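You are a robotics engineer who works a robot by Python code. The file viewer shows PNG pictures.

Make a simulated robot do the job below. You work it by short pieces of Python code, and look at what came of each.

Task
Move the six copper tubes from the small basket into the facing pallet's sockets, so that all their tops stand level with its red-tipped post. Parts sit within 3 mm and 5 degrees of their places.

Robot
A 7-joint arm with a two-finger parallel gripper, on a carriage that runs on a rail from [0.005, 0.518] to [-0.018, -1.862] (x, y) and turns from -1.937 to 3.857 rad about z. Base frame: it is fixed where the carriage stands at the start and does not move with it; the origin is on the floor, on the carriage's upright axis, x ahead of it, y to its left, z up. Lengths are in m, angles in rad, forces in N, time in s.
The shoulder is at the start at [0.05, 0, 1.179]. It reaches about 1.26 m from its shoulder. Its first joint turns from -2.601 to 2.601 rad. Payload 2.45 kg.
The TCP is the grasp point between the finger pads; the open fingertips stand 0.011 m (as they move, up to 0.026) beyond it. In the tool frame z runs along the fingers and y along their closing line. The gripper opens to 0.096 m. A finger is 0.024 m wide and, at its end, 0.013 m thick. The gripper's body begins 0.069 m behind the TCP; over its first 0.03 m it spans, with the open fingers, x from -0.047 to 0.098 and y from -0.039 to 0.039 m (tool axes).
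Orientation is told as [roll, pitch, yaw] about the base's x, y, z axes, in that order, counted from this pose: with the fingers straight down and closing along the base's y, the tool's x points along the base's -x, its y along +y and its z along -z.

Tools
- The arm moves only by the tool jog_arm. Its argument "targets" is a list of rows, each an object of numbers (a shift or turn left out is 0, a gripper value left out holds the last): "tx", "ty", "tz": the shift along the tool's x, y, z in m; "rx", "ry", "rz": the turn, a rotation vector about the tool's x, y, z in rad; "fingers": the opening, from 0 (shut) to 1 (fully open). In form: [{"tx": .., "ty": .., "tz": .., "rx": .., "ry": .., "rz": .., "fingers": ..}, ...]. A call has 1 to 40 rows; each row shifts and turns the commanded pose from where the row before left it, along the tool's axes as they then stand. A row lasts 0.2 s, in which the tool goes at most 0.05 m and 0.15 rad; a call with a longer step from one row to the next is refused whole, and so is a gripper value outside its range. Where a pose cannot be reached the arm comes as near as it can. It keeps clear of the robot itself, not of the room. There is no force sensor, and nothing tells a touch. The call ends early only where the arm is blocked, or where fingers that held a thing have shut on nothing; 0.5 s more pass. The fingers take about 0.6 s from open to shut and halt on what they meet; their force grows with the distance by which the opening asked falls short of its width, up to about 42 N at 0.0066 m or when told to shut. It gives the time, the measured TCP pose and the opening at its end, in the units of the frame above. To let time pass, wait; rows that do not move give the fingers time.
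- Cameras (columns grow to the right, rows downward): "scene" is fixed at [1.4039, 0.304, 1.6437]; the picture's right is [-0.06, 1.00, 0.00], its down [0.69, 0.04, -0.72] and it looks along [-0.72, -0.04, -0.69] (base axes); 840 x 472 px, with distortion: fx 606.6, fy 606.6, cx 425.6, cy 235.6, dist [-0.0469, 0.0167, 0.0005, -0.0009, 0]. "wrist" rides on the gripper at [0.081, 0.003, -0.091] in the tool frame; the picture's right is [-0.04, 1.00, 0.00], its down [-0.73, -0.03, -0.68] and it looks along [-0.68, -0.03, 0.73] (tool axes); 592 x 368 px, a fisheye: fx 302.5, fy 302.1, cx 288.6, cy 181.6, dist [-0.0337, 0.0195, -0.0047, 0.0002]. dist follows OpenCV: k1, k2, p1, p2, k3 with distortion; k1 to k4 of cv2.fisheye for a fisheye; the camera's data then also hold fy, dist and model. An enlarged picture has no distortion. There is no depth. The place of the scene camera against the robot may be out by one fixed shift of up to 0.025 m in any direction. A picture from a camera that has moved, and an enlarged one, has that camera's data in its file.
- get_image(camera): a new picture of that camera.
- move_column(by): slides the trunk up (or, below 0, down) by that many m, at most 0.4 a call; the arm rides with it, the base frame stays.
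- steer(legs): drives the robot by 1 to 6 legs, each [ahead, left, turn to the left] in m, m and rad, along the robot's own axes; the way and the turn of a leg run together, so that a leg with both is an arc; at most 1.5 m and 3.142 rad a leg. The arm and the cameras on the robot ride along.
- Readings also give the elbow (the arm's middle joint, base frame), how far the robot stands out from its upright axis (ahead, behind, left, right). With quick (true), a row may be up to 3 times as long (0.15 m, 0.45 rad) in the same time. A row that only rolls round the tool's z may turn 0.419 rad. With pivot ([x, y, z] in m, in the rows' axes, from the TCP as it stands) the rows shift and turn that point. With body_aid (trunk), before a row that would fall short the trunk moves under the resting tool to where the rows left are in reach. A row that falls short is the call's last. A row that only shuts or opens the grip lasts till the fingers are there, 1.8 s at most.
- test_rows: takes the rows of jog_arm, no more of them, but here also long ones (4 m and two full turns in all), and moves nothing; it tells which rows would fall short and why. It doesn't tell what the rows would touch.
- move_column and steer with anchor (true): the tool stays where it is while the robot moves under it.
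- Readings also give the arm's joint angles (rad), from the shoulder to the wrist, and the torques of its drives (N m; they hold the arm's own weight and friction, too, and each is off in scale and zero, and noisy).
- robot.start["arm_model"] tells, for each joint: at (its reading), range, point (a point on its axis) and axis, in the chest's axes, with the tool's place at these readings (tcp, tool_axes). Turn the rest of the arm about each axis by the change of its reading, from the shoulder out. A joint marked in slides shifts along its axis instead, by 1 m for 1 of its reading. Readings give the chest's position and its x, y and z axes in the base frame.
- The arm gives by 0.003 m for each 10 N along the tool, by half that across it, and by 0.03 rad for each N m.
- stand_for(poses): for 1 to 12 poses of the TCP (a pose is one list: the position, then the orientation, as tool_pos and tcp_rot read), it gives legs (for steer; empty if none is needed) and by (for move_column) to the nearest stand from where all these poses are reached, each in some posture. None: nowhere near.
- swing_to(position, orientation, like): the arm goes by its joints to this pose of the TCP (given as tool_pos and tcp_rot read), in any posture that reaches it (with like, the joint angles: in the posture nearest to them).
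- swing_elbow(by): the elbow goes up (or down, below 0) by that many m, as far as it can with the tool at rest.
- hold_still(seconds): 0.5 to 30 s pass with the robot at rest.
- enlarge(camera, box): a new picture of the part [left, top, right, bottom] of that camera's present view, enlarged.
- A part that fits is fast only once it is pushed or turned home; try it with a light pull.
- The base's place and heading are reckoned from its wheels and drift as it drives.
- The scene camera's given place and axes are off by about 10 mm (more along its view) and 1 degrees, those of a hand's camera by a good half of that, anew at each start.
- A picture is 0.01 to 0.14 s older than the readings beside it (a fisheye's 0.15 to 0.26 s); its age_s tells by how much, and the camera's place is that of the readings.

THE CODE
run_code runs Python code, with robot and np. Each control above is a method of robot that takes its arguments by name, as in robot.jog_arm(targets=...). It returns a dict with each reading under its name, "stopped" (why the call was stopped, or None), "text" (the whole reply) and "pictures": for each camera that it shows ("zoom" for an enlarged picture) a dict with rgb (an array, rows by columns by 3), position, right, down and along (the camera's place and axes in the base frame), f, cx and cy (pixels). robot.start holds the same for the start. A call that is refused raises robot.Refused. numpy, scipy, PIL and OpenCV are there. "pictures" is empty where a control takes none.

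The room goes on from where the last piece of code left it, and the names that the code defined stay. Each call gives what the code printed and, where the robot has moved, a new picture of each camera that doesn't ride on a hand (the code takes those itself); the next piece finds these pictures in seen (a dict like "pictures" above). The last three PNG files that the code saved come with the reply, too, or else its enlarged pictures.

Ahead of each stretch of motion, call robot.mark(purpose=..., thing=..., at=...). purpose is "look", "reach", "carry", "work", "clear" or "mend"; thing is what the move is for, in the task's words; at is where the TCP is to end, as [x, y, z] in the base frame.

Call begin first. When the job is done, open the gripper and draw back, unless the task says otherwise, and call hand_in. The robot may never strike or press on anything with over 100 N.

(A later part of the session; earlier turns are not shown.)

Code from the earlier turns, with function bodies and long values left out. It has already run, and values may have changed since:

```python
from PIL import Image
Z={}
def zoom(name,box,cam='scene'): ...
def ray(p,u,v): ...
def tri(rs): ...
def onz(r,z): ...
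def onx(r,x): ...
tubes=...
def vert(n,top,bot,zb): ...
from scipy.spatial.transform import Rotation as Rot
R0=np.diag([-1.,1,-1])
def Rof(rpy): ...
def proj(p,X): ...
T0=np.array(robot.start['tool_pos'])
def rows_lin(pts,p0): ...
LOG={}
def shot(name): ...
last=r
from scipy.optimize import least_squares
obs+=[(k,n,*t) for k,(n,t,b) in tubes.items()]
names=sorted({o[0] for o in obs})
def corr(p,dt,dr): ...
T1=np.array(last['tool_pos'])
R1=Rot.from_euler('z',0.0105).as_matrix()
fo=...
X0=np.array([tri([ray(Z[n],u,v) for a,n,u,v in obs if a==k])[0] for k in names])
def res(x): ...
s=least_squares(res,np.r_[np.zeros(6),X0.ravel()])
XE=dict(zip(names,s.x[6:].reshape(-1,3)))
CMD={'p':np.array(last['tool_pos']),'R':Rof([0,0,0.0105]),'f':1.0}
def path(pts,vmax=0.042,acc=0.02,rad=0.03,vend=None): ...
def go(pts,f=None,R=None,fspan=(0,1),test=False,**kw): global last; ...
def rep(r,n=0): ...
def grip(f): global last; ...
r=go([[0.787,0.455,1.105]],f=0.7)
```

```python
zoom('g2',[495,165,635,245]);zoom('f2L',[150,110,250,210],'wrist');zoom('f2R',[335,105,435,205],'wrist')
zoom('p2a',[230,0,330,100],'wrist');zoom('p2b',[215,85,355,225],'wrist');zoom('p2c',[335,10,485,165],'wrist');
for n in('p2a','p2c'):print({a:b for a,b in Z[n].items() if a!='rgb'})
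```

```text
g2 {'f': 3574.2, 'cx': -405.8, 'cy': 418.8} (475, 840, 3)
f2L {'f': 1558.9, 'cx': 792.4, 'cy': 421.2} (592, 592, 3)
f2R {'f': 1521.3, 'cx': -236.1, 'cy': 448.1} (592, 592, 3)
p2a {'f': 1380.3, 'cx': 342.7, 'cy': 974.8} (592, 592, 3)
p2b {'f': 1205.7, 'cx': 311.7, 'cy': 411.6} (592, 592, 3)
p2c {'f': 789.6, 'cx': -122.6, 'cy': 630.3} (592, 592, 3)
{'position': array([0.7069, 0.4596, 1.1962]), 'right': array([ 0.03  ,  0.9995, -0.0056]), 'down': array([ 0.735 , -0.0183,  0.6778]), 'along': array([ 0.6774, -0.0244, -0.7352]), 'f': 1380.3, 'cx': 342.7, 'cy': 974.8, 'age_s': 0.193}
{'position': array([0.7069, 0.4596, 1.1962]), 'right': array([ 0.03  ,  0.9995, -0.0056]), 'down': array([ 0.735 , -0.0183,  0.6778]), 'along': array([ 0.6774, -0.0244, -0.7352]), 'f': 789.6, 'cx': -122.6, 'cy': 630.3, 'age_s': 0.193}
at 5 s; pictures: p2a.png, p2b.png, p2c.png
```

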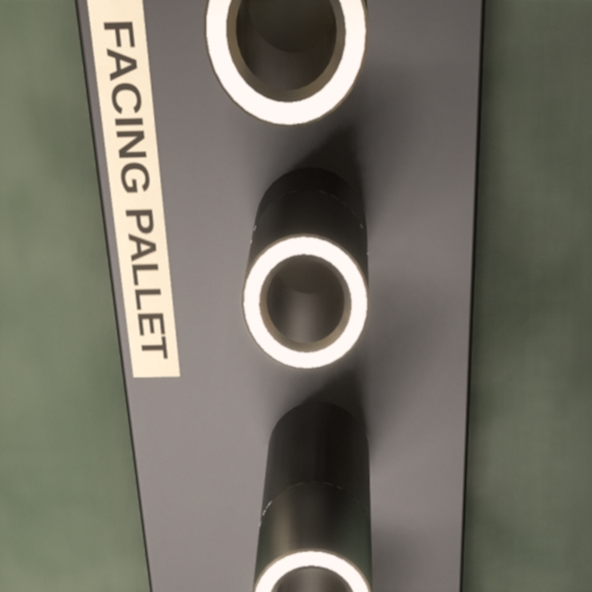

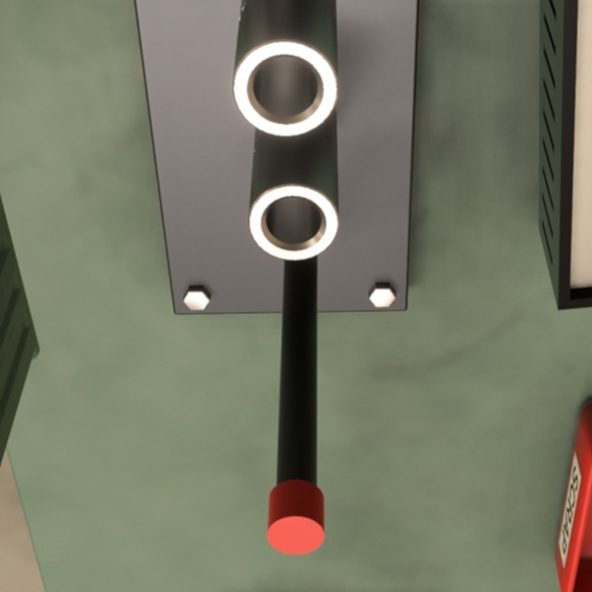

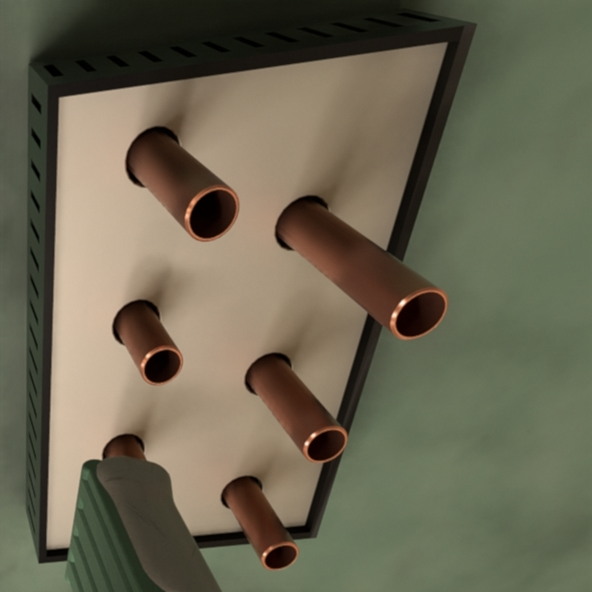

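```python
def logp(n):
    LOG[n]={k:v for k,v in last.items() if k!='pictures'};LOG[n]['cmd']=CMD['p'].copy();LOG[n]['cmdR']=CMD['R'].copy()
r=go([[0.800,0.60,1.05],[0.803,0.620,1.0]],f=0.42,rad=0.05)
shot('w3');logp('p3')
print({a:b for a,b in Z['w3'].items() if a!='rgb'})
```

```text
rows 7 t 6.7 stopped None pos [0.8033, 0.6207, 1.0006] err [0.0003 0.0007 0.0006] rot [-0.005, 0.004, 0.009] w 0.0403 tq [0.53, 26.81, 0.82, 1.46, 0.15, 0.16, -0.03]
{'position': array([0.7231, 0.6235, 1.0903]), 'right': array([ 0.0322,  0.9995, -0.0058]), 'down': array([ 0.7361, -0.0198,  0.6765]), 'along': array([ 0.6761, -0.0259, -0.7363]), 'f': 302.5, 'cx': 288.6, 'cy': 181.6, 'fy': 302.1, 'dist': array([-0.0337,  0.0195, -0.0047,  0.0002]), 'model': 'fisheye', 'age_s': 0.2}
at 7 s; pictures: scene, w3.png
```

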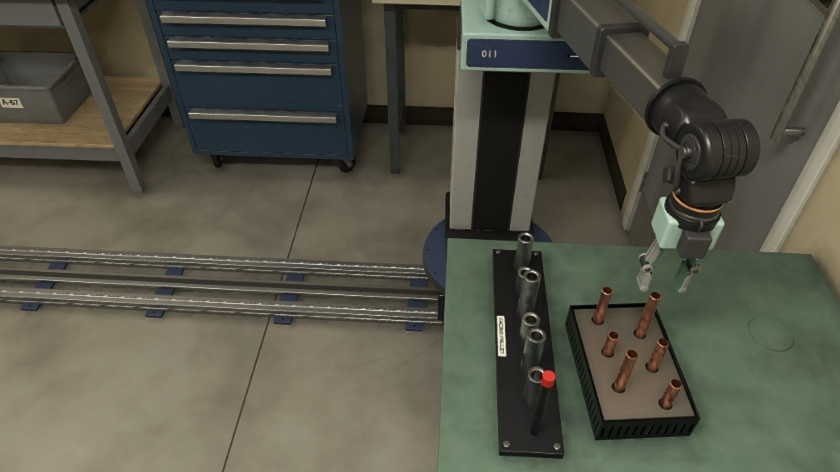

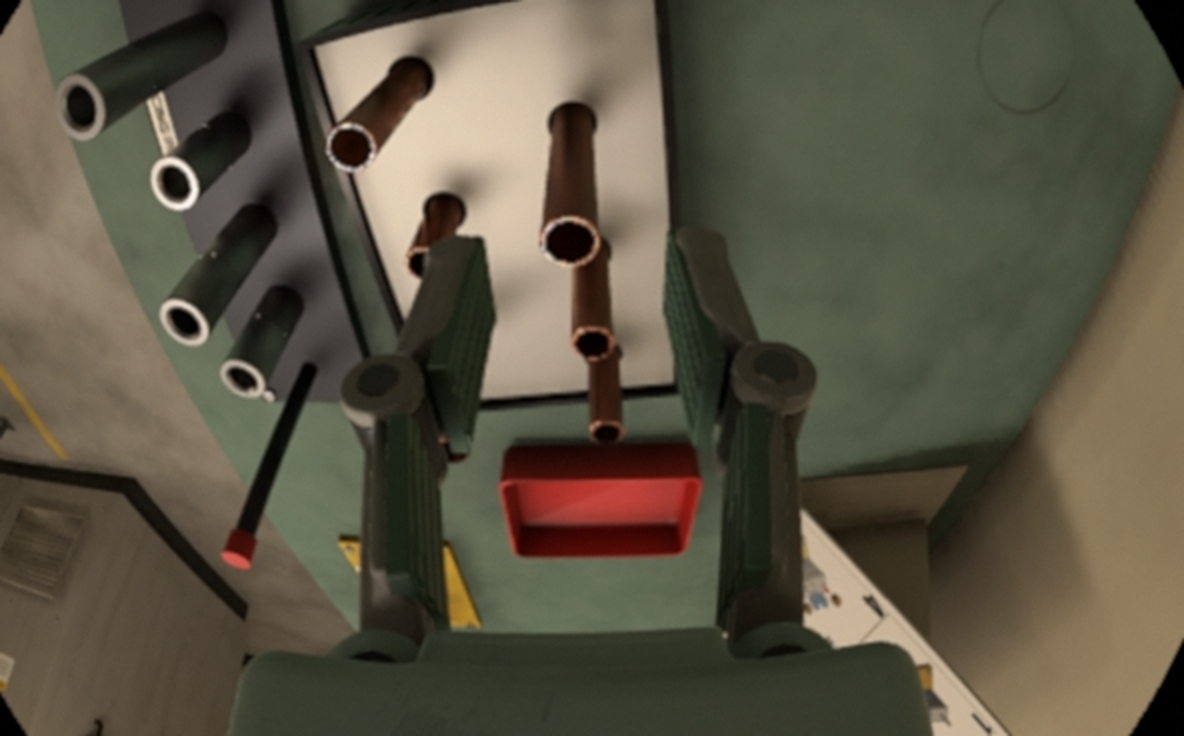

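```python
zoom('g3',[590,245,730,325]);zoom('p3a',[225,100,355,230],'wrist');zoom('p3b',[150,10,310,150],'wrist')
```

```text
g3 {'f': 3552.0, 'cx': -966.4, 'cy': -55.4} (475, 840, 3)
p3a {'f': 1317.1, 'cx': 289.3, 'cy': 373.5} (592, 592, 3)
p3b {'f': 906.3, 'cx': 518.9, 'cy': 665.1} (592, 592, 3)
at 7 s; pictures: g3.png, p3a.png, p3b.png
```

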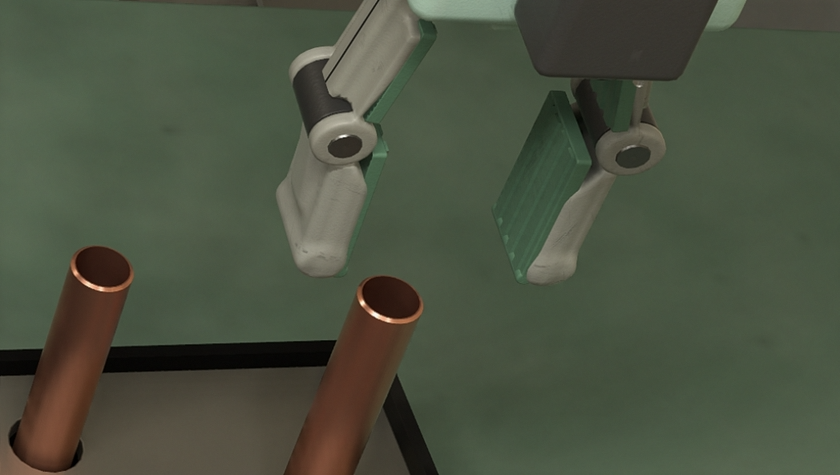

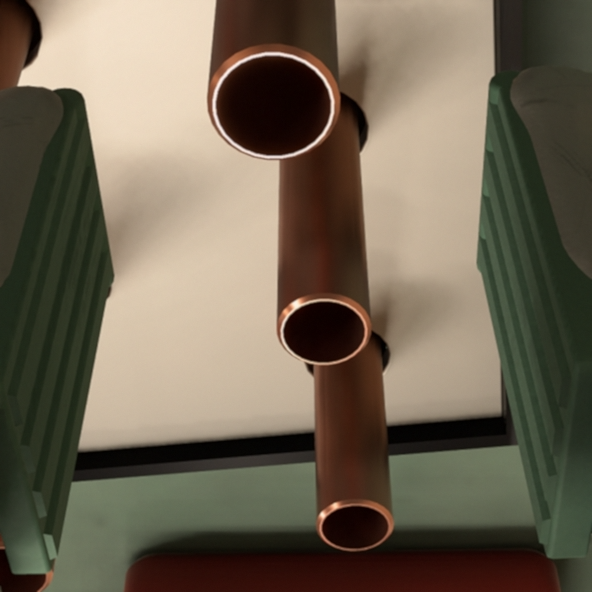

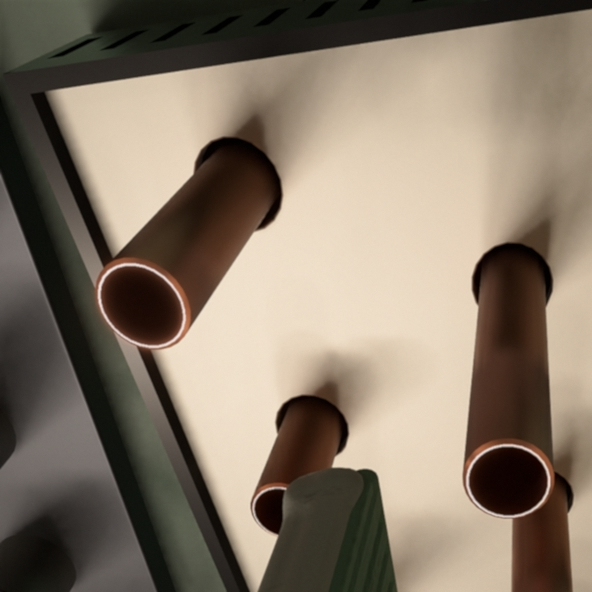

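```python
zoom('p3c',[20,20,120,115],'wrist');zoom('p3d',[70,115,170,215],'wrist');zoom('p3e',[80,210,180,310],'wrist')
```

```text
p3c {'f': 676.4, 'cx': 1027.0, 'cy': 691.4} (592, 592, 3)
p3d {'f': 1173.6, 'cx': 1080.0, 'cy': 379.2} (592, 592, 3)
p3e {'f': 1098.7, 'cx': 1007.6, 'cy': -69.1} (592, 592, 3)
at 7 s; pictures: p3c.png, p3d.png, p3e.png
```

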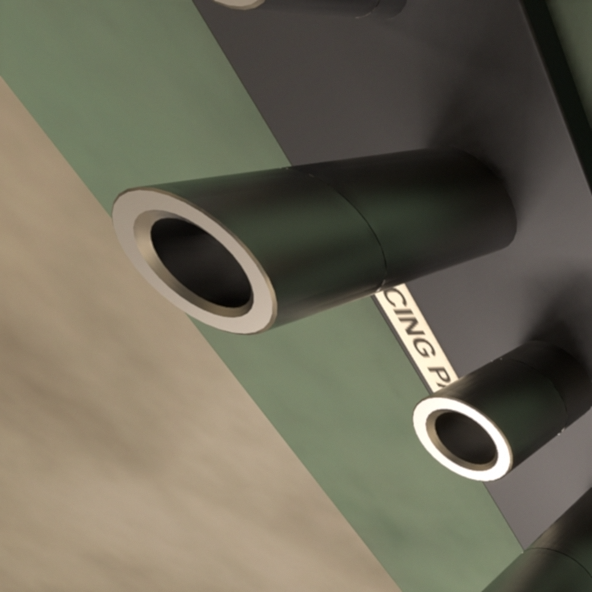

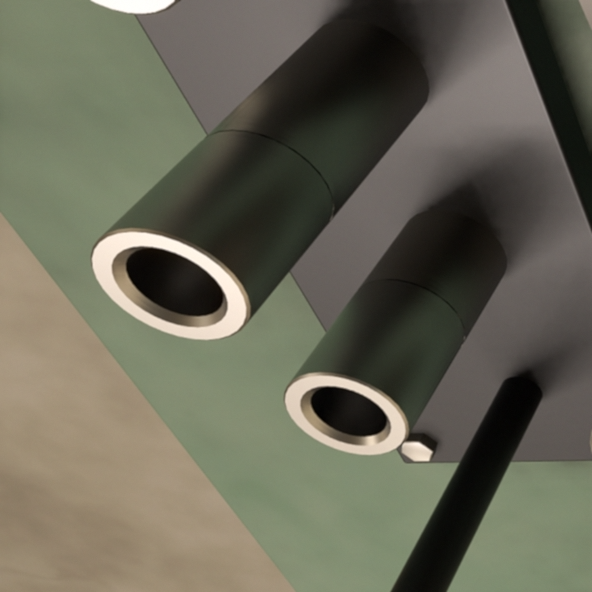

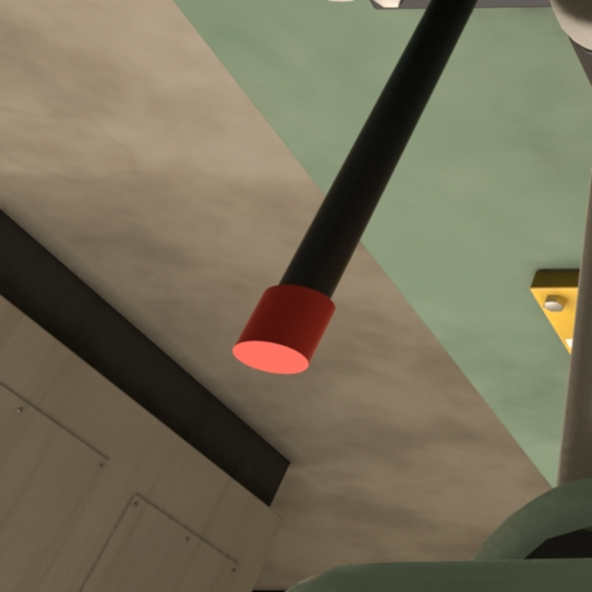

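```python
for n in('g2','f2L','f2R'):Image.fromarray(Z[n]['rgb']).save(n+'_.png')
```

```text
at 7 s; pictures: g2_.png, f2L_.png, f2R_.png
```

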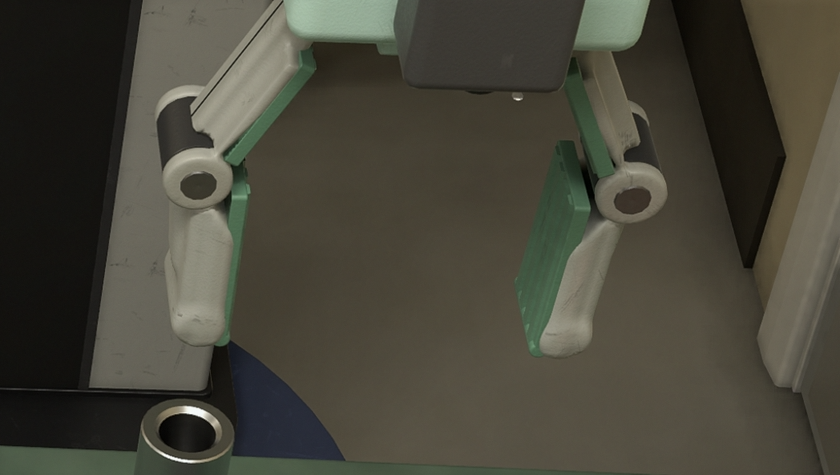

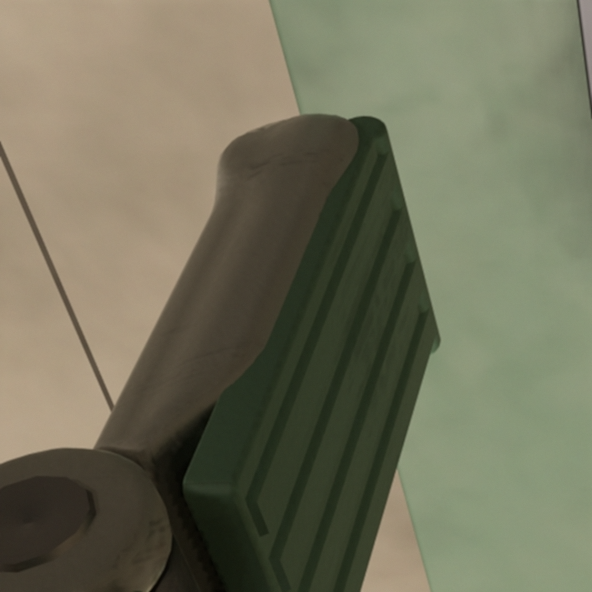

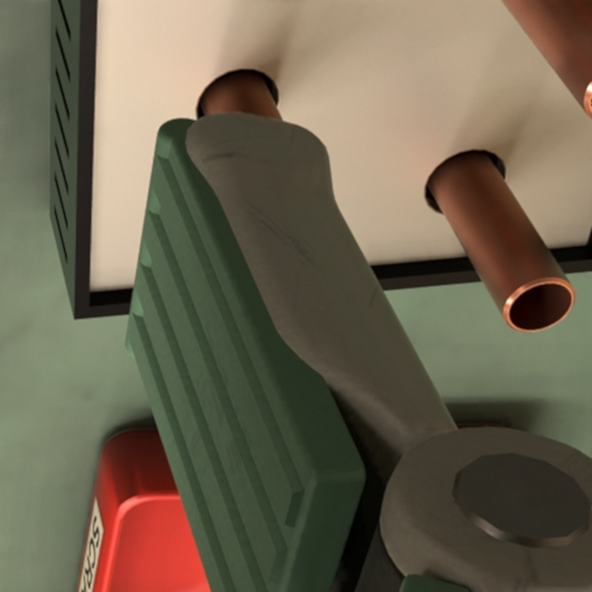

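```python
W0=robot.start['pictures']['wrist']
def camR(p): return np.stack([p['right'],p['down'],p['along']],1)
def orth(M):
    u,_,v=np.linalg.svd(M);return u@v
MR=orth(R0.T@camR(W0));Mt=np.array([0.081,0.0034,-0.0908])
for n,w in(('p1','w1'),('p2','w2'),('p3','w3')):
    Rt=orth(camR(Z[w]))@MR.T
    print(n,Rot.from_matrix(Rt@R0.T).as_euler('xyz'),LOG[n]['tcp_rot'],Z[w]['position']-Rt@Mt,LOG[n]['tool_pos'],LOG[n].get('cmd'))
POSE={'p1':'w1','p2':'w2','p3':'w3'}
def poseof(n):
    import re
    return 'p'+re.match(r'[a-z]+(\d+)',n).group(1)
def isscene(n): return n[0] in 'zg'
obs+=[('s4','p2a',305.5,302),('s5','p2b',285.5,88.5),('s6','p2b',293.5,222.5),('bL','p2b',196.5,299.5),('bR','p2b',382.5,296),('post','p2b',296,535.5),
('A','p2c',212,213.5),('B','p2c',419,314),('C','p2c',161.5,365.5),('D','p2c',325.5,444.5),('F','p2c',280,556),('F','f2R',539,305),
('B','p3a',274.5,105),('D','p3a',324.5,330.5),('F','p3a',355.5,527),('A','p3b',143,305),('s3','p3c',193,261),('s4','p3c',463,438.5),('s5','p3d',170.5,285),('s6','p3d',347,415),('bR','p3d',416,451),('post','p3e',270.5,357.5)]
RAD={k:(0.014 if k[0]=='s' else 0.0075 if k in 'ABCDEF' else 0.008 if k=='post' else 0.0001) for k in names}
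# finger features: (picture, kind, sx, sy, width, u, v)
fobs=[('g1','pin',-1,-1,.0962,114.5,211),('g1','pin',-1,1,.0962,708.5,227),('g2','pin',-1,-1,.0664,198,186),('g2','pin',-1,1,.0664,632,201),('g3','pin',-1,-1,.0403,345,146),('g3','pin',-1,1,.0403,633,157),
('w1','pin',1,-1,.0962,108,223),('w1','pin',1,1,.0962,472.5,214.5),('w2','pin',1,-1,.0664,152,200.5),('w2','pin',1,1,.0664,426.5,193),('w3','pin',1,-1,.0403,189,189.5),('w3','pin',1,1,.0403,388,183),
('f2R','pin',1,1,.0664,527,496),
('f0L','tip',1,-1,.0962,355,150),('f0L','tip',-1,-1,.0962,433,366),('f0R','tip',1,1,.0962,194,168),('f0R','tip',-1,1,.0962,138,383),
('f2L','tip',1,-1,.0664,384,116),('f2L','tip',-1,-1,.0664,441,342),('f2R','tip',1,1,.0664,160,119),('f2R','tip',-1,1,.0664,124,346),
('p3a','tip',1,-1,.0403,83,88),('p3a','tip',-1,-1,.0403,116,280),('p3a','tip',1,1,.0403,490,70),('p3a','tip',-1,1,.0403,476,264),
('g1','tip',-1,-1,.0962,181,393),('g1','tip',-1,1,.0962,627,405),('g2','tip',-1,-1,.0664,229,346),('g2','tip',-1,1,.0664,529,356),('g2','tip',1,1,.0664,514,286),('g3','tip',-1,1,.0403,518,282),('g3','tip',1,1,.0403,492,211)]
ang=np.linspace(0,2*np.pi,24,endpoint=False);CIRC=np.stack([np.cos(ang),np.sin(ang),0*ang],1)
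def mk(p,pos,R):
    q=dict(p);q['position']=pos;q['right'],q['down'],q['along']=R.T;return q
def ecen(p,X,r):
    # centre of the ellipse that a level circle makes
    if 'model' in p: return proj(p,X)[0]
    Rc=camR(p);H=np.stack([Rc[0]*r,Rc[1]*r,Rc.T@(X-p['position'])],1)
    c=(H@np.diag([1,1,-1])@H.T)[:,2]
    return np.array([p['f']*c[0]/c[2]+p['cx'],p['f']*c[1]/c[2]+p['cy']])
class BA:
    def __init__(s):
        s.names=sorted({o[0] for o in obs});s.ps=list(POSE);s.ws=sorted({o[4] for o in fobs})
        s.P0={}
        for n in s.ps:
            w=Z[POSE[n]];Rt=orth(camR(w))@MR.T
            e=0.7*Rot.from_matrix(Rt@R0.T).as_euler('xyz')+0.3*np.array(LOG[n]['tcp_rot'])
            s.P0[n]=(0.3*(w['position']-Rt@Mt)+0.7*np.array(LOG[n]['tool_pos']),Rof(e))
        x0=np.r_[np.zeros(12),[0.012,0.0,0.014,0.01,0.045],[0.02]*len(s.ws),np.zeros(6*len(s.ps)),np.ravel([XE[k] for k in s.names])]
        s.sol=least_squares(s.res,x0,x_scale=1e-3,loss='soft_l1',f_scale=2);s.res(s.sol.x)
        J=s.sol.jac;s.sd=np.sqrt(np.diag(np.linalg.pinv(J.T@J)))
    def cam(s,n):
        x=s.x
        if isscene(n):return corr(Z[n],x[:3],x[3:6])
        p,R=s.P[poseof(n)];return mk(Z[n],p+R@s.Mt,R@s.MR)
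    def tcam(s,n): return mk(Z[n],s.Mt,s.MR)
    def res(s,x):
        s.x=x;s.Mt=Mt+x[6:9];s.MR=Rot.from_rotvec(x[9:12]).as_matrix()@MR
        hw,dw,pa,pb,pc=x[12:17];i=17;s.tip=dict(zip(s.ws,x[i:i+len(s.ws)]));i+=len(s.ws)
        r=[x[:3]/0.018,x[3:6]/0.015,x[6:9]/0.005,x[9:12]/0.008,[(hw-0.012)/0.001,dw/0.0005,(s.tip[.0962]-0.011)/0.0005]]
        s.P={}
        for n in s.ps:
            d=x[i:i+6];i+=6;s.P[n]=(s.P0[n][0]+d[:3],Rot.from_rotvec(d[3:]).as_matrix()@s.P0[n][1]);r+=[d[:3]/0.0003,d[3:]/0.0008]
        s.X=dict(zip(s.names,x[i:].reshape(-1,3)));s.i0=i
        C={n:s.cam(n) for n in {o[1] for o in obs}};s.e=[];s.fe=[]
        for a,n,u,v in obs:
            e=ecen(C[n],s.X[a],RAD[a])-[u,v];s.e.append(e);r.append(e/1.0)
        for n,k,sx,sy,w,u,v in fobs:
            P=np.array([sx*hw,sy*(w/2+dw),s.tip[w]]) if k=='tip' else np.array([sx*pa,sy*(w/2+pb),s.tip[w]-pc])
            if isscene(n):
                p,R=s.P[poseof(n)];e=proj(s.cam(n),p+R@P)[0]-[u,v]
            else:e=proj(s.tcam(n),P)[0]-[u,v]
            s.fe.append(e);r.append(e/(3 if k=='tip' else 1 if n[0]=='w' else 1.5))
        return np.concatenate(r)
    def show(s,full=False):
        print('cost',s.sol.cost,'scene',s.x[:6],'\nwrist',s.x[6:12],s.sd[6:12],'\nfinger',s.x[12:17],s.tip)
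        for j,k in enumerate(s.names):print(k,s.X[k],s.sd[s.i0+3*j:s.i0+3*j+3])
        for n in s.ps[-4:]:print(n,s.P[n][0],s.P[n][0]-s.P0[n][0],Rot.from_matrix(s.P[n][1]@R0.T).as_euler('xyz'))
        for o,e in list(zip(obs,s.e))+list(zip(fobs,s.fe)):
            if full or np.abs(e).max()>2.5:print(o,e)
ba=BA();ba.show(True)
```

```text
p1 [-0.0007  0.0007  0.0108] [-0.001, 0.0, 0.011] [0.774  0.3059 1.1637] [0.7739, 0.306, 1.1646] None
p2 [-0.0056  0.0015  0.0095] [-0.005, 0.002, 0.009] [0.7878 0.4565 1.1053] [0.787, 0.4557, 1.1047] [0.787 0.455 1.105]
p3 [-0.0057  0.0032  0.0073] [-0.005, 0.004, 0.009] [0.8038 0.6202 0.9993] [0.8033, 0.6207, 1.0006] [0.803 0.62  1.   ]
cost 487.27774024816927 scene [-0.0045 -0.0039 -0.0203  0.0099  0.0042 -0.016 ] 
wrist [ 0.0008 -0.0004 -0.0007 -0.0028 -0.0082  0.0047] [0.0004 0.0002 0.0006 0.0012 0.0028 0.0015] 
finger [0.0125 0.0006 0.0143 0.0133 0.0477] {0.0403: np.float64(0.026009241440919994), 0.0664: np.float64(0.02145885828829292), 0.0962: np.float64(0.010998434406480828)}
A [0.781  0.5562 0.9352] [0.0004 0.0003 0.0007]
B [0.8055 0.6186 0.9554] [0.0004 0.0003 0.0007]
C [0.8429 0.5616 0.9051] [0.0006 0.0004 0.0008]
D [0.8674 0.624  0.9256] [0.0005 0.0004 0.0007]
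E [0.9046 0.567  0.9453] [0.0006 0.0005 0.0009]
F [0.9296 0.6294 0.9156] [0.0005 0.0004 0.0008]
bL [0.9846 0.4033 0.8358] [0.0009 0.0005 0.001 ]
bR [0.9851 0.4732 0.8368] [0.0008 0.0005 0.001 ]
post [0.963  0.4432 0.9731] [0.0006 0.0004 0.0008]
s3 [0.7474 0.4461 0.9258] [0.0005 0.0004 0.0007]
s4 [0.8018 0.4456 0.8858] [0.0006 0.0004 0.0007]
s5 [0.8558 0.4449 0.9163] [0.0006 0.0004 0.0007]
s6 [0.91   0.4442 0.8967] [0.0007 0.0004 0.0008]
p1 [0.7739 0.3062 1.1642] [-0.      0.0002 -0.0002] [0.     0.0005 0.011 ]
p2 [0.7874 0.4554 1.1052] [ 0.0001 -0.0005  0.0003] [-0.0072  0.0011  0.0082]
p3 [0.8034 0.6208 1.0001] [-0.0001  0.0003 -0.0001] [-0.0051  0.0039  0.0087]
('s3', 'za', 428, 229) [0.214  0.3333]
('s4', 'za', 424, 424) [0.8725 0.6802]
('s5', 'zb', 448, 136) [ 0.0534 -0.0054]
('s6', 'zc', 450, 65) [1.4907 1.3138]
('bL', 'zc', 315, 375) [-0.2606  0.0572]
('bR', 'zc', 541, 387) [-0.59   -1.7981]
('post', 'zc', 503, 72) [-0.8579  0.708 ]
('s3', 'p1a', 402, 110) [-0.0005  0.16  ]
('s4', 'p1a', 290, 311) [ 0.486  -0.0814]
('s5', 'p1a', 274, 536) [ 0.5443 -0.0482]
('s6', 'p1b', 318, 196) [ 0.3572 -0.6608]
('bL', 'p1b', 101, 302) [ 0.3205 -0.1264]
('bR', 'p1b', 314, 298) [-0.7692  0.8   ]
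('post', 'p1b', 346, 535) [ 2.4099 -1.0521]
('A', 'p1c', 255, 259) [0.2296 0.682 ]
('B', 'p1c', 396, 328) [-0.9705  0.0373]
('C', 'p1c', 167, 370) [0.0325 0.2889]
('D', 'p1c', 282, 426) [ 0.084  -0.0542]
('E', 'p1c', 164, 507) [-0.1008 -0.0174]
('F', 'p1c', 223, 511) [-1.0857  0.6077]
('A', 'zd', 281, 62) [0.033  0.2534]
('B', 'zd', 568, 93) [ 0.0091 -0.2506]
('C', 'zd', 320, 328) [-0.086   0.0175]
('D', 'ze', 554, 16) [-0.2914  0.0747]
('E', 'ze', 370, 85) [ 0.0428 -0.0264]
('F', 'ze', 630, 260) [-0.0132 -0.2697]
('s4', 'p2a', 305.5, 302) [-0.7663 -0.1617]
('s5', 'p2b', 285.5, 88.5) [-0.9086 -0.2747]
('s6', 'p2b', 293.5, 222.5) [-0.5507  0.1035]
('bL', 'p2b', 196.5, 299.5) [-0.0508  0.1455]
('bR', 'p2b', 382.5, 296) [-0.815  1.652]
('post', 'p2b', 296, 535.5) [-2.1236 -0.0748]
('A', 'p2c', 212, 213.5) [ 0.1341 -0.067 ]
('B', 'p2c', 419, 314) [ 0.4717 -0.2045]
('C', 'p2c', 161.5, 365.5) [ 0.1083 -0.1725]
('D', 'p2c', 325.5, 444.5) [ 0.0664 -0.2082]
('F', 'p2c', 280, 556) [-0.0907  0.219 ]
('F', 'f2R', 539, 305) [0.4034 0.3702]
('B', 'p3a', 274.5, 105) [0.0547 0.0814]
('D', 'p3a', 324.5, 330.5) [0.1429 0.1665]
('F', 'p3a', 355.5, 527) [ 0.0344 -0.5708]
('A', 'p3b', 143, 305) [-0.1989 -0.2355]
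('s3', 'p3c', 193, 261) [-0.1432 -0.1767]
('s4', 'p3c', 463, 438.5) [-0.2255  0.1475]
('s5', 'p3d', 170.5, 285) [0.2584 0.2314]
('s6', 'p3d', 347, 415) [-0.9262  0.152 ]
('bR', 'p3d', 416, 451) [218.3986  -1.4935]
('post', 'p3e', 270.5, 357.5) [0.4304 0.9718]
('g1', 'pin', -1, -1, 0.0962, 114.5, 211) [-0.5585 -0.1144]
('g1', 'pin', -1, 1, 0.0962, 708.5, 227) [4.0385 0.0125]
('g2', 'pin', -1, -1, 0.0664, 198, 186) [-0.478  -0.5319]
('g2', 'pin', -1, 1, 0.0664, 632, 201) [-0.959  -0.0755]
('g3', 'pin', -1, -1, 0.0403, 345, 146) [1.2231 0.3805]
('g3', 'pin', -1, 1, 0.0403, 633, 157) [ 1.4967 -0.4098]
('w1', 'pin', 1, -1, 0.0962, 108, 223) [-1.0983 -0.3747]
('w1', 'pin', 1, 1, 0.0962, 472.5, 214.5) [ 2.9355 -3.3097]
('w2', 'pin', 1, -1, 0.0664, 152, 200.5) [-0.3321 -0.6299]
('w2', 'pin', 1, 1, 0.0664, 426.5, 193) [ 1.2246 -2.2526]
('w3', 'pin', 1, -1, 0.0403, 189, 189.5) [ 0.0065 -0.0041]
('w3', 'pin', 1, 1, 0.0403, 388, 183) [ 0.5982 -0.2731]
('f2R', 'pin', 1, 1, 0.0664, 527, 496) [-3.6557  2.0994]
('f0L', 'tip', 1, -1, 0.0962, 355, 150) [-0.4042  1.6291]
('f0L', 'tip', -1, -1, 0.0962, 433, 366) [ 2.2109 -2.6861]
('f0R', 'tip', 1, 1, 0.0962, 194, 168) [2.0768 1.7148]
('f0R', 'tip', -1, 1, 0.0962, 138, 383) [0.2965 0.2044]
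('f2L', 'tip', 1, -1, 0.0664, 384, 116) [2.4185 0.4716]
('f2L', 'tip', -1, -1, 0.0664, 441, 342) [3.8867 1.0708]
('f2R', 'tip', 1, 1, 0.0664, 160, 119) [-1.3929 -0.0383]
('f2R', 'tip', -1, 1, 0.0664, 124, 346) [-0.0454  0.6702]
('p3a', 'tip', 1, -1, 0.0403, 83, 88) [-0.8837 -1.3803]
('p3a', 'tip', -1, -1, 0.0403, 116, 280) [-0.8186 -2.3477]
('p3a', 'tip', 1, 1, 0.0403, 490, 70) [ 1.8751 -0.0444]
('p3a', 'tip', -1, 1, 0.0403, 476, 264) [2.4775 0.3684]
('g1', 'tip', -1, -1, 0.0962, 181, 393) [-2.8639 -0.3251]
('g1', 'tip', -1, 1, 0.0962, 627, 405) [4.7985 0.2707]
('g2', 'tip', -1, -1, 0.0664, 229, 346) [-3.9743 -0.2532]
('g2', 'tip', -1, 1, 0.0664, 529, 356) [-2.3232  0.6808]
('g2', 'tip', 1, 1, 0.0664, 514, 286) [-4.0707 -2.8111]
('g3', 'tip', -1, 1, 0.0403, 518, 282) [-2.5022  1.1912]
('g3', 'tip', 1, 1, 0.0403, 492, 211) [-3.3651 -4.2541]
at 7 s; pictures: none, as the robot has not moved
```

```python
obs=[o if o[:2]!=('bR','p3d') else ('bL',)+o[1:] for o in obs]
ba=BA();ba.show();XE.update(ba.X)
X=ba.X
step=(X['s6']-X['s3'])/3;print(step)
for k,m,uv in(('s1',2,(401,56)),('s2',1,(400,212))):
    XE[k]=onx(ray(ba.cam('za'),*uv),X['s3'][0]-m*step[0]);print(k,XE[k],X['s3']-m*step)
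for k,(n,t,b) in tubes.items(): print(k,'hole',tri([ray(ba.cam(n),*b),(X[k],np.array([0,0,1.]))]))
def vz(n,uv,P): return tri([ray(ba.cam(n),*uv),(np.array(P),np.array([0,0,1.]))])
print('tube d',np.linalg.norm(onz(ray(ba.cam('p3a'),208,103),X['B'][2]-.001)-onz(ray(ba.cam('p3a'),341,101),X['B'][2]-.001)))
for a,b,dz in((244,367,0),(260,351,0),(267,344,-.002)):
    print('sock d',np.linalg.norm(onz(ray(ba.cam('p2a'),a,302),X['s4'][2]+dz)-onz(ray(ba.cam('p2a'),b,302),X['s4'][2]+dz)))
print('s4 floor',vz('p2a',(304,293),X['s4']+[0.0088,0,0]),'s3 floor',vz('p2a',(291,52),X['s3']+[0.0088,0,0]))
print('s4 seam',vz('p2a',(308,190),X['s4']-[0.014,0,0]),'s5 seam',vz('p2a',(316,483),X['s5']-[0.014,0,0]))
c=tri([ray(ba.cam('zf'),197,308),ray(ba.cam('p2c'),40,562)]);print('rim',c,vz('zf',(156,411),c[0]))
for t,s_ in zip('BEADFC',('s2','s4','s6','s1','s5','s3')):print(t,s_,XE[t][2]+XE[s_][2])
```

```text
cost 49.489637074154366 scene [-0.0047 -0.0039 -0.0201  0.0099  0.0039 -0.0159] 
wrist [ 0.0007 -0.0004 -0.0006 -0.0027 -0.0078  0.005 ] [0.0004 0.0002 0.0006 0.0012 0.0028 0.0015] 
finger [0.0125 0.0006 0.0142 0.0133 0.0477] {0.0403: np.float64(0.02601785313399471), 0.0664: np.float64(0.021462087321568034), 0.0962: np.float64(0.010997901763349435)}
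A [0.7809 0.5562 0.9352] [0.0004 0.0003 0.0007]
B [0.8055 0.6185 0.9554] [0.0004 0.0004 0.0007]
C [0.8429 0.5616 0.9051] [0.0006 0.0004 0.0008]
D [0.8674 0.624  0.9255] [0.0005 0.0004 0.0007]
E [0.9045 0.567  0.9452] [0.0006 0.0005 0.0009]
F [0.9295 0.6294 0.9156] [0.0005 0.0004 0.0008]
bL [0.9844 0.4032 0.8357] [0.0009 0.0005 0.0009]
bR [0.9851 0.4736 0.8358] [0.0008 0.0005 0.001 ]
post [0.9629 0.4432 0.973 ] [0.0006 0.0004 0.0008]
s3 [0.7474 0.4461 0.9258] [0.0005 0.0004 0.0007]
s4 [0.8017 0.4456 0.8858] [0.0006 0.0004 0.0007]
s5 [0.8557 0.4449 0.9163] [0.0006 0.0004 0.0007]
s6 [0.9099 0.4442 0.8966] [0.0007 0.0004 0.0008]
p1 [0.7739 0.3062 1.1642] [-0.      0.0002 -0.0002] [0.0001 0.0006 0.0111]
p2 [0.7874 0.4554 1.1052] [ 0.0001 -0.0006  0.0003] [-0.0069  0.0013  0.0083]
p3 [0.8034 0.6208 1.0001] [-0.0001  0.0003 -0.0001] [-0.0053  0.0036  0.0084]
('post', 'p1b', 346, 535) [ 2.5023 -0.9301]
('g1', 'pin', -1, 1, 0.0962, 708.5, 227) [4.1582 0.0624]
('w1', 'pin', 1, 1, 0.0962, 472.5, 214.5) [ 2.9686 -3.3038]
('f2R', 'pin', 1, 1, 0.0664, 527, 496) [-3.6009  2.1289]
('f0L', 'tip', -1, -1, 0.0962, 433, 366) [ 2.0811 -2.6054]
('f2L', 'tip', -1, -1, 0.0664, 441, 342) [3.8806 1.0987]
('g1', 'tip', -1, -1, 0.0962, 181, 393) [-2.6359 -0.3061]
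('g1', 'tip', -1, 1, 0.0962, 627, 405) [4.8662 0.2393]
('g2', 'tip', -1, -1, 0.0664, 229, 346) [-3.8008 -0.2286]
('g2', 'tip', 1, 1, 0.0664, 514, 286) [-4.0371 -2.827 ]
('g3', 'tip', -1, 1, 0.0403, 518, 282) [-2.5687  1.1973]
('g3', 'tip', 1, 1, 0.0403, 492, 211) [-3.3711 -4.1813]
[ 0.0542 -0.0006 -0.0097]
s1 [0.639  0.4475 0.9055] [0.639  0.4474 0.9452]
s2 [0.6932 0.4466 0.8763] [0.6932 0.4467 0.9355]
A hole (array([0.781 , 0.5564, 0.8633]), [0.0002, 0.0002])
B hole (array([0.8057, 0.6188, 0.8636]), [0.0003, 0.0003])
C hole (array([0.843 , 0.5618, 0.8634]), [0.0002, 0.0002])
D hole (array([0.8675, 0.6242, 0.8635]), [0.0002, 0.0002])
E hole (array([0.9046, 0.5672, 0.8632]), [0.0003, 0.0003])
F hole (array([0.9296, 0.6295, 0.8641]), [0.0002, 0.0002])
tube d 0.015916478936251595
sock d 0.026073000942685262
sock d 0.019289780948559897
sock d 0.016427098961697254
s4 floor (array([0.8104, 0.4449, 0.8499]), [0.0008, 0.0008]) s3 floor (array([0.7561, 0.4459, 0.8891]), [0.0002, 0.0002])
s4 seam (array([0.7878, 0.446 , 0.8536]), [0.0004, 0.0004]) s5 seam (array([0.8417, 0.4455, 0.8834]), [0.0005, 0.0005])
rim (array([0.9659, 0.533 , 0.8692]), [0.0002, 0.0002]) (array([0.966 , 0.5331, 0.8196]), [0.0001, 0.0001])
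B s2 1.8316555276207482
E s4 1.830971788147484
A s6 1.8317912090720512
D s1 1.831031266528829
F s5 1.8318769997663895
C s3 1.8308137790903287
at 7 s; pictures: none, as the robot has not moved
```

```python
for k in RAD:
    if k[0]=='s':RAD[k]=0.013
RAD['s1']=RAD['s2']=0.013
LEN=dict(zip('BEADFC',(0.132,0.122,0.112,0.102,0.092,0.082)))
g=XE['B']-[0,0,0.010]
robot.mark(purpose='reach',thing='longest copper tube',at=g.tolist())
go([[g[0],g[1],0.985],g],rad=0.01,acc=0.014)
grip(0.0)
shot('w4');logp('p4')
zoom('g4',[570,275,710,355]);zoom('p4a',[210,70,370,230],'wrist')
```

```text
rows 4 t 8.0 stopped None pos [0.8042, 0.6211, 0.9459] err [-0.0013  0.0026  0.0005] rot [-0.004, 0.005, 0.009] w 0.0403 tq [0.27, 26.87, -1.38, -0.23, 0.04, 0.16, -0.05]
rows 1 t 8.7 stopped None pos [0.8041, 0.6212, 0.9458] err [-0.0014  0.0027  0.0004] rot [-0.005, -0.005, 0.009] w 0.0162 tq [0.35, 27.19, -1.58, -0.3, 0.03, 0.1, 0.0]
g4 {'f': 3544.8, 'cx': -844.7, 'cy': -231.0} (475, 840, 3)
p4a {'f': 1033.6, 'cx': 290.3, 'cy': 416.8} (592, 592, 3)
at 9 s; pictures: scene, w4.png, g4.png, p4a.png
```

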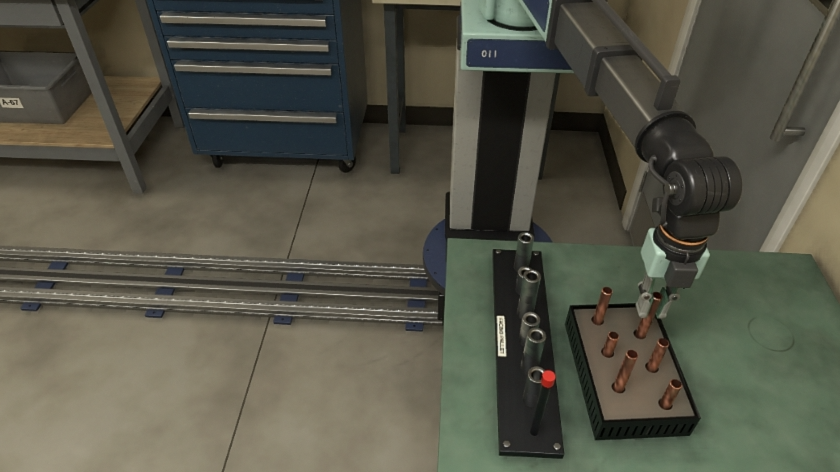

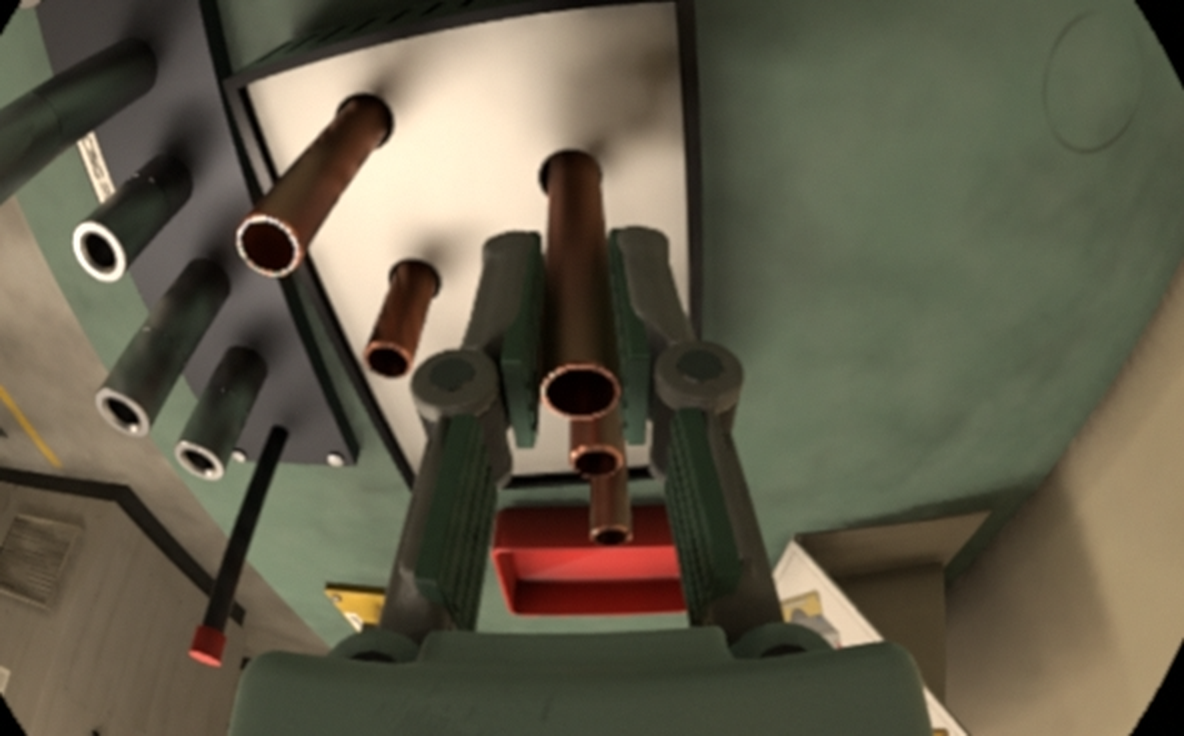

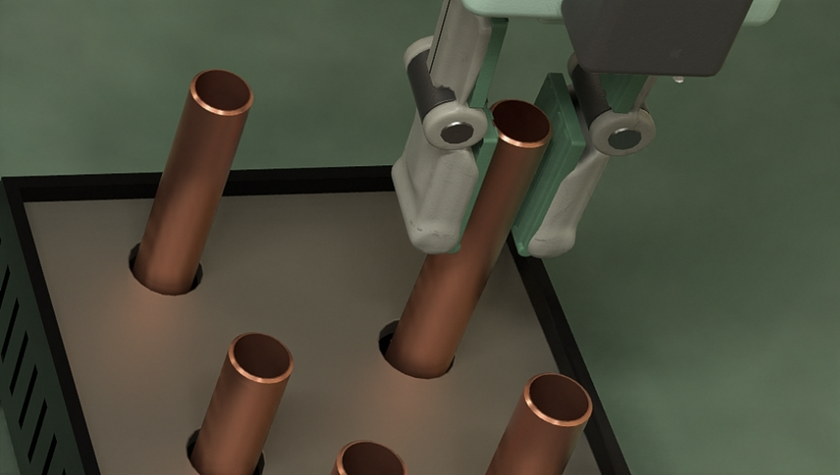

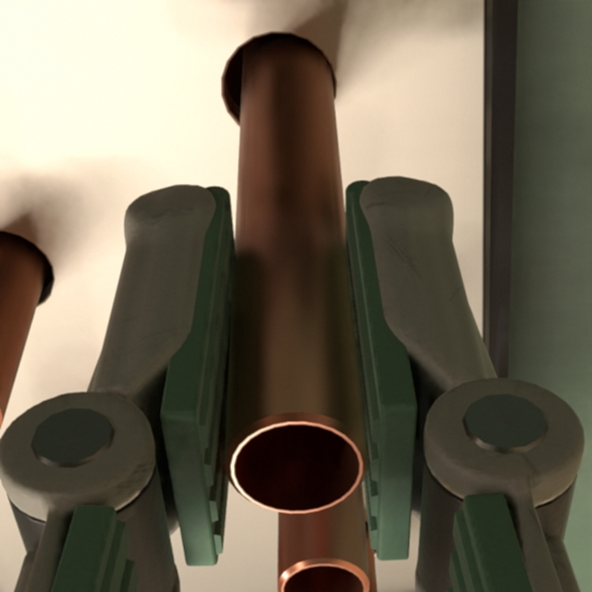

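```python
def campose(w):
    Rt=orth(camR(Z[w]))@MR.T
    print(w,'cam-derived',Z[w]['position']-Rt@Mt,Rot.from_matrix(Rt@R0.T).as_euler('xyz'))
campose('w4');print(LOG['p3']['text']);print(last['text'])
zoom('p4b',[20,90,170,250],'wrist');zoom('p4c',[250,170,350,280],'wrist');zoom('p4d',[110,100,230,240],'wrist')
```

```text
w4 cam-derived [0.8037 0.6209 0.944 ] [-0.0037 -0.004   0.0083]
time: 6.7
tool_pos: [0.8033, 0.6207, 1.0006]
tcp_rot: [-0.005, 0.004, 0.009]
width: 0.0403
joint angles: [-0.204, 1.62, 0.154, 0.154, -0.003, -1.625, 0.206]
joint torques: [0.53, 26.81, 0.82, 1.46, 0.15, 0.16, -0.03]
elbow: [0.7059, 0.6025, 1.2092]
joints allow a turn about the tool's z of: [2.793, -3.142]
trunk travel left (down, up): [-0.684, 0.026]
robot x, y, heading: [0.0023, 0.4578, 0.01]
stands out: [0.848, 0.267, 0.332, 2.533]
chest position: [0.0047, 0.4593, 1.1788]
chest axes: [[0.9999, 0.0102, 0.0], [-0.0102, 0.9999, 0.0], [0.0, 0.0, 1.0]]
time: 8.7
tool_pos: [0.8041, 0.6212, 0.9458]
tcp_rot: [-0.005, -0.005, 0.009]
width: 0.0162
joint angles: [-0.202, 1.548, 0.154, 0.154, -0.005, -1.545, 0.204]
joint torques: [0.35, 27.19, -1.58, -0.3, 0.03, 0.1, 0.0]
elbow: [0.7047, 0.5999, 1.1638]
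joints allow a turn about the tool's z of: [2.793, -3.142]
trunk travel left (down, up): [-0.684, 0.026]
robot x, y, heading: [0.0023, 0.4579, 0.01]
stands out: [0.849, 0.267, 0.332, 2.533]
chest position: [0.0047, 0.4594, 1.1788]
chest axes: [[0.9999, 0.0103, 0.0], [-0.0103, 0.9999, 0.0], [0.0, 0.0, 1.0]]
p4b {'f': 641.7, 'cx': 858.7, 'cy': 335.5} (592, 592, 3)
p4c {'f': 1544.4, 'cx': 233.3, 'cy': 59.8} (592, 592, 3)
p4d {'f': 1083.4, 'cx': 782.1, 'cy': 347.4} (592, 592, 3)
at 9 s; pictures: p4b.png, p4c.png, p4d.png
```

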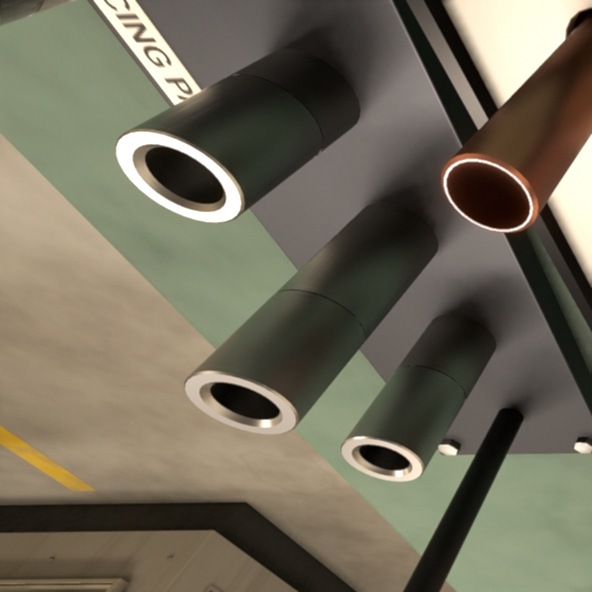

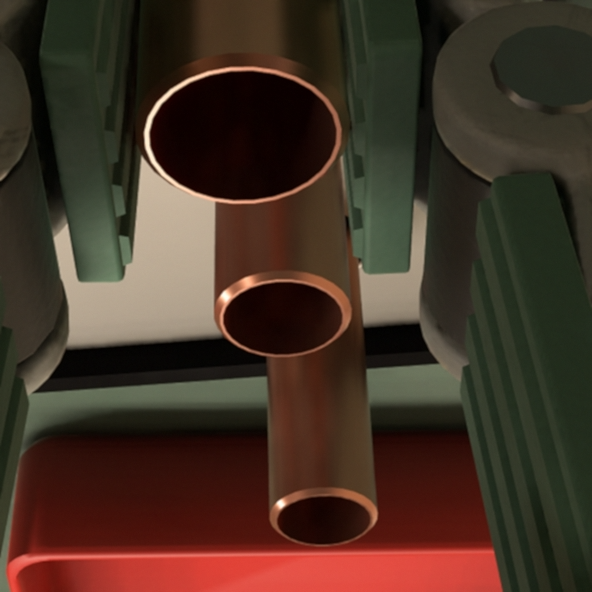

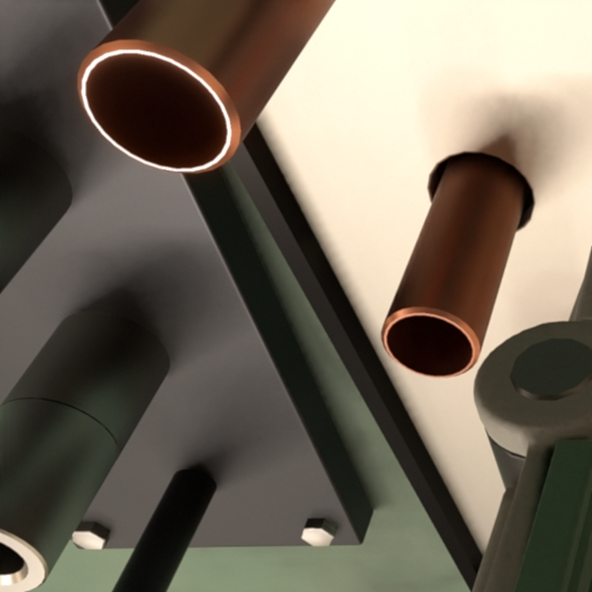

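```python
POSE['p4']='w4'
obs+=[('s4','p4b',179,177),('s5','p4b',242.5,403),('s6','p4b',383,459.5),('bL','p4b',448.5,450),('D','p4c',283,317.5),('F','p4c',323.5,520.5),('A','p4d',157,110.5),('C','p4d',430,345),('bL','p4d',88.5,540),('bR','p4d',317,537)]
ba=BA();XE.update(ba.X);print(ba.sol.cost,[e for e in ba.e[-10:]])
p,R=ba.P['p4'];print(p,Rot.from_matrix(R@R0.T).as_euler('xyz'))
top,e=tri([ray(ba.cam('p4c'),243,135),ray(ba.cam('g4'),520,122)]);print(top,e,R.T@(top-p))
tgt=XE['s2']+[-0.001,0,0.1224+0.008]
robot.mark(purpose='carry',thing='longest copper tube',at=(tgt-[0,0,0.043]).tolist())
c=CMD['p']
go([[c[0],c[1],1.095],[tgt[0],tgt[1],1.075],tgt],rad=[0.035,0.05])
shot('w5');logp('p5');campose('w5')
zoom('g5',[470,215,610,295]);zoom('p5a',[235,20,335,120],'wrist')
```

```text
63.049426712835796 [array([ 1.2609, -0.1945]), array([-0.1652,  0.1188]), array([-0.2848,  0.1908]), array([-0.5109, -0.2257]), array([-0.7625, -0.0743]), array([-0.485 , -0.4722]), array([0.3044, 0.2065]), array([ 0.1437, -0.1015]), array([0.1853, 0.3325]), array([0.6909, 0.1537])]
[0.8045 0.621  0.944 ] [-0.0037 -0.0043  0.0086]
[0.8048 0.6214 0.9561] [0.0, 0.0] [-0.0004  0.0003 -0.012 ]
rows 12 t 11.7 stopped None pos [0.6913, 0.4492, 1.0058] err [-0.0009  0.0026 -0.0009] rot [-0.002, 0.003, 0.008] w 0.0162 tq [0.94, 22.57, 1.9, 2.3, 0.07, 0.16, -0.06]
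w5 cam-derived [0.693  0.4486 1.005 ] [-0.003   0.0042  0.0078]
g5 {'f': 3581.5, 'cx': -258.6, 'cy': 122.2} (475, 840, 3)
p5a {'f': 1480.5, 'cx': 316.3, 'cy': 898.0} (592, 592, 3)
at 12 s; pictures: scene, w5.png, g5.png, p5a.png
```

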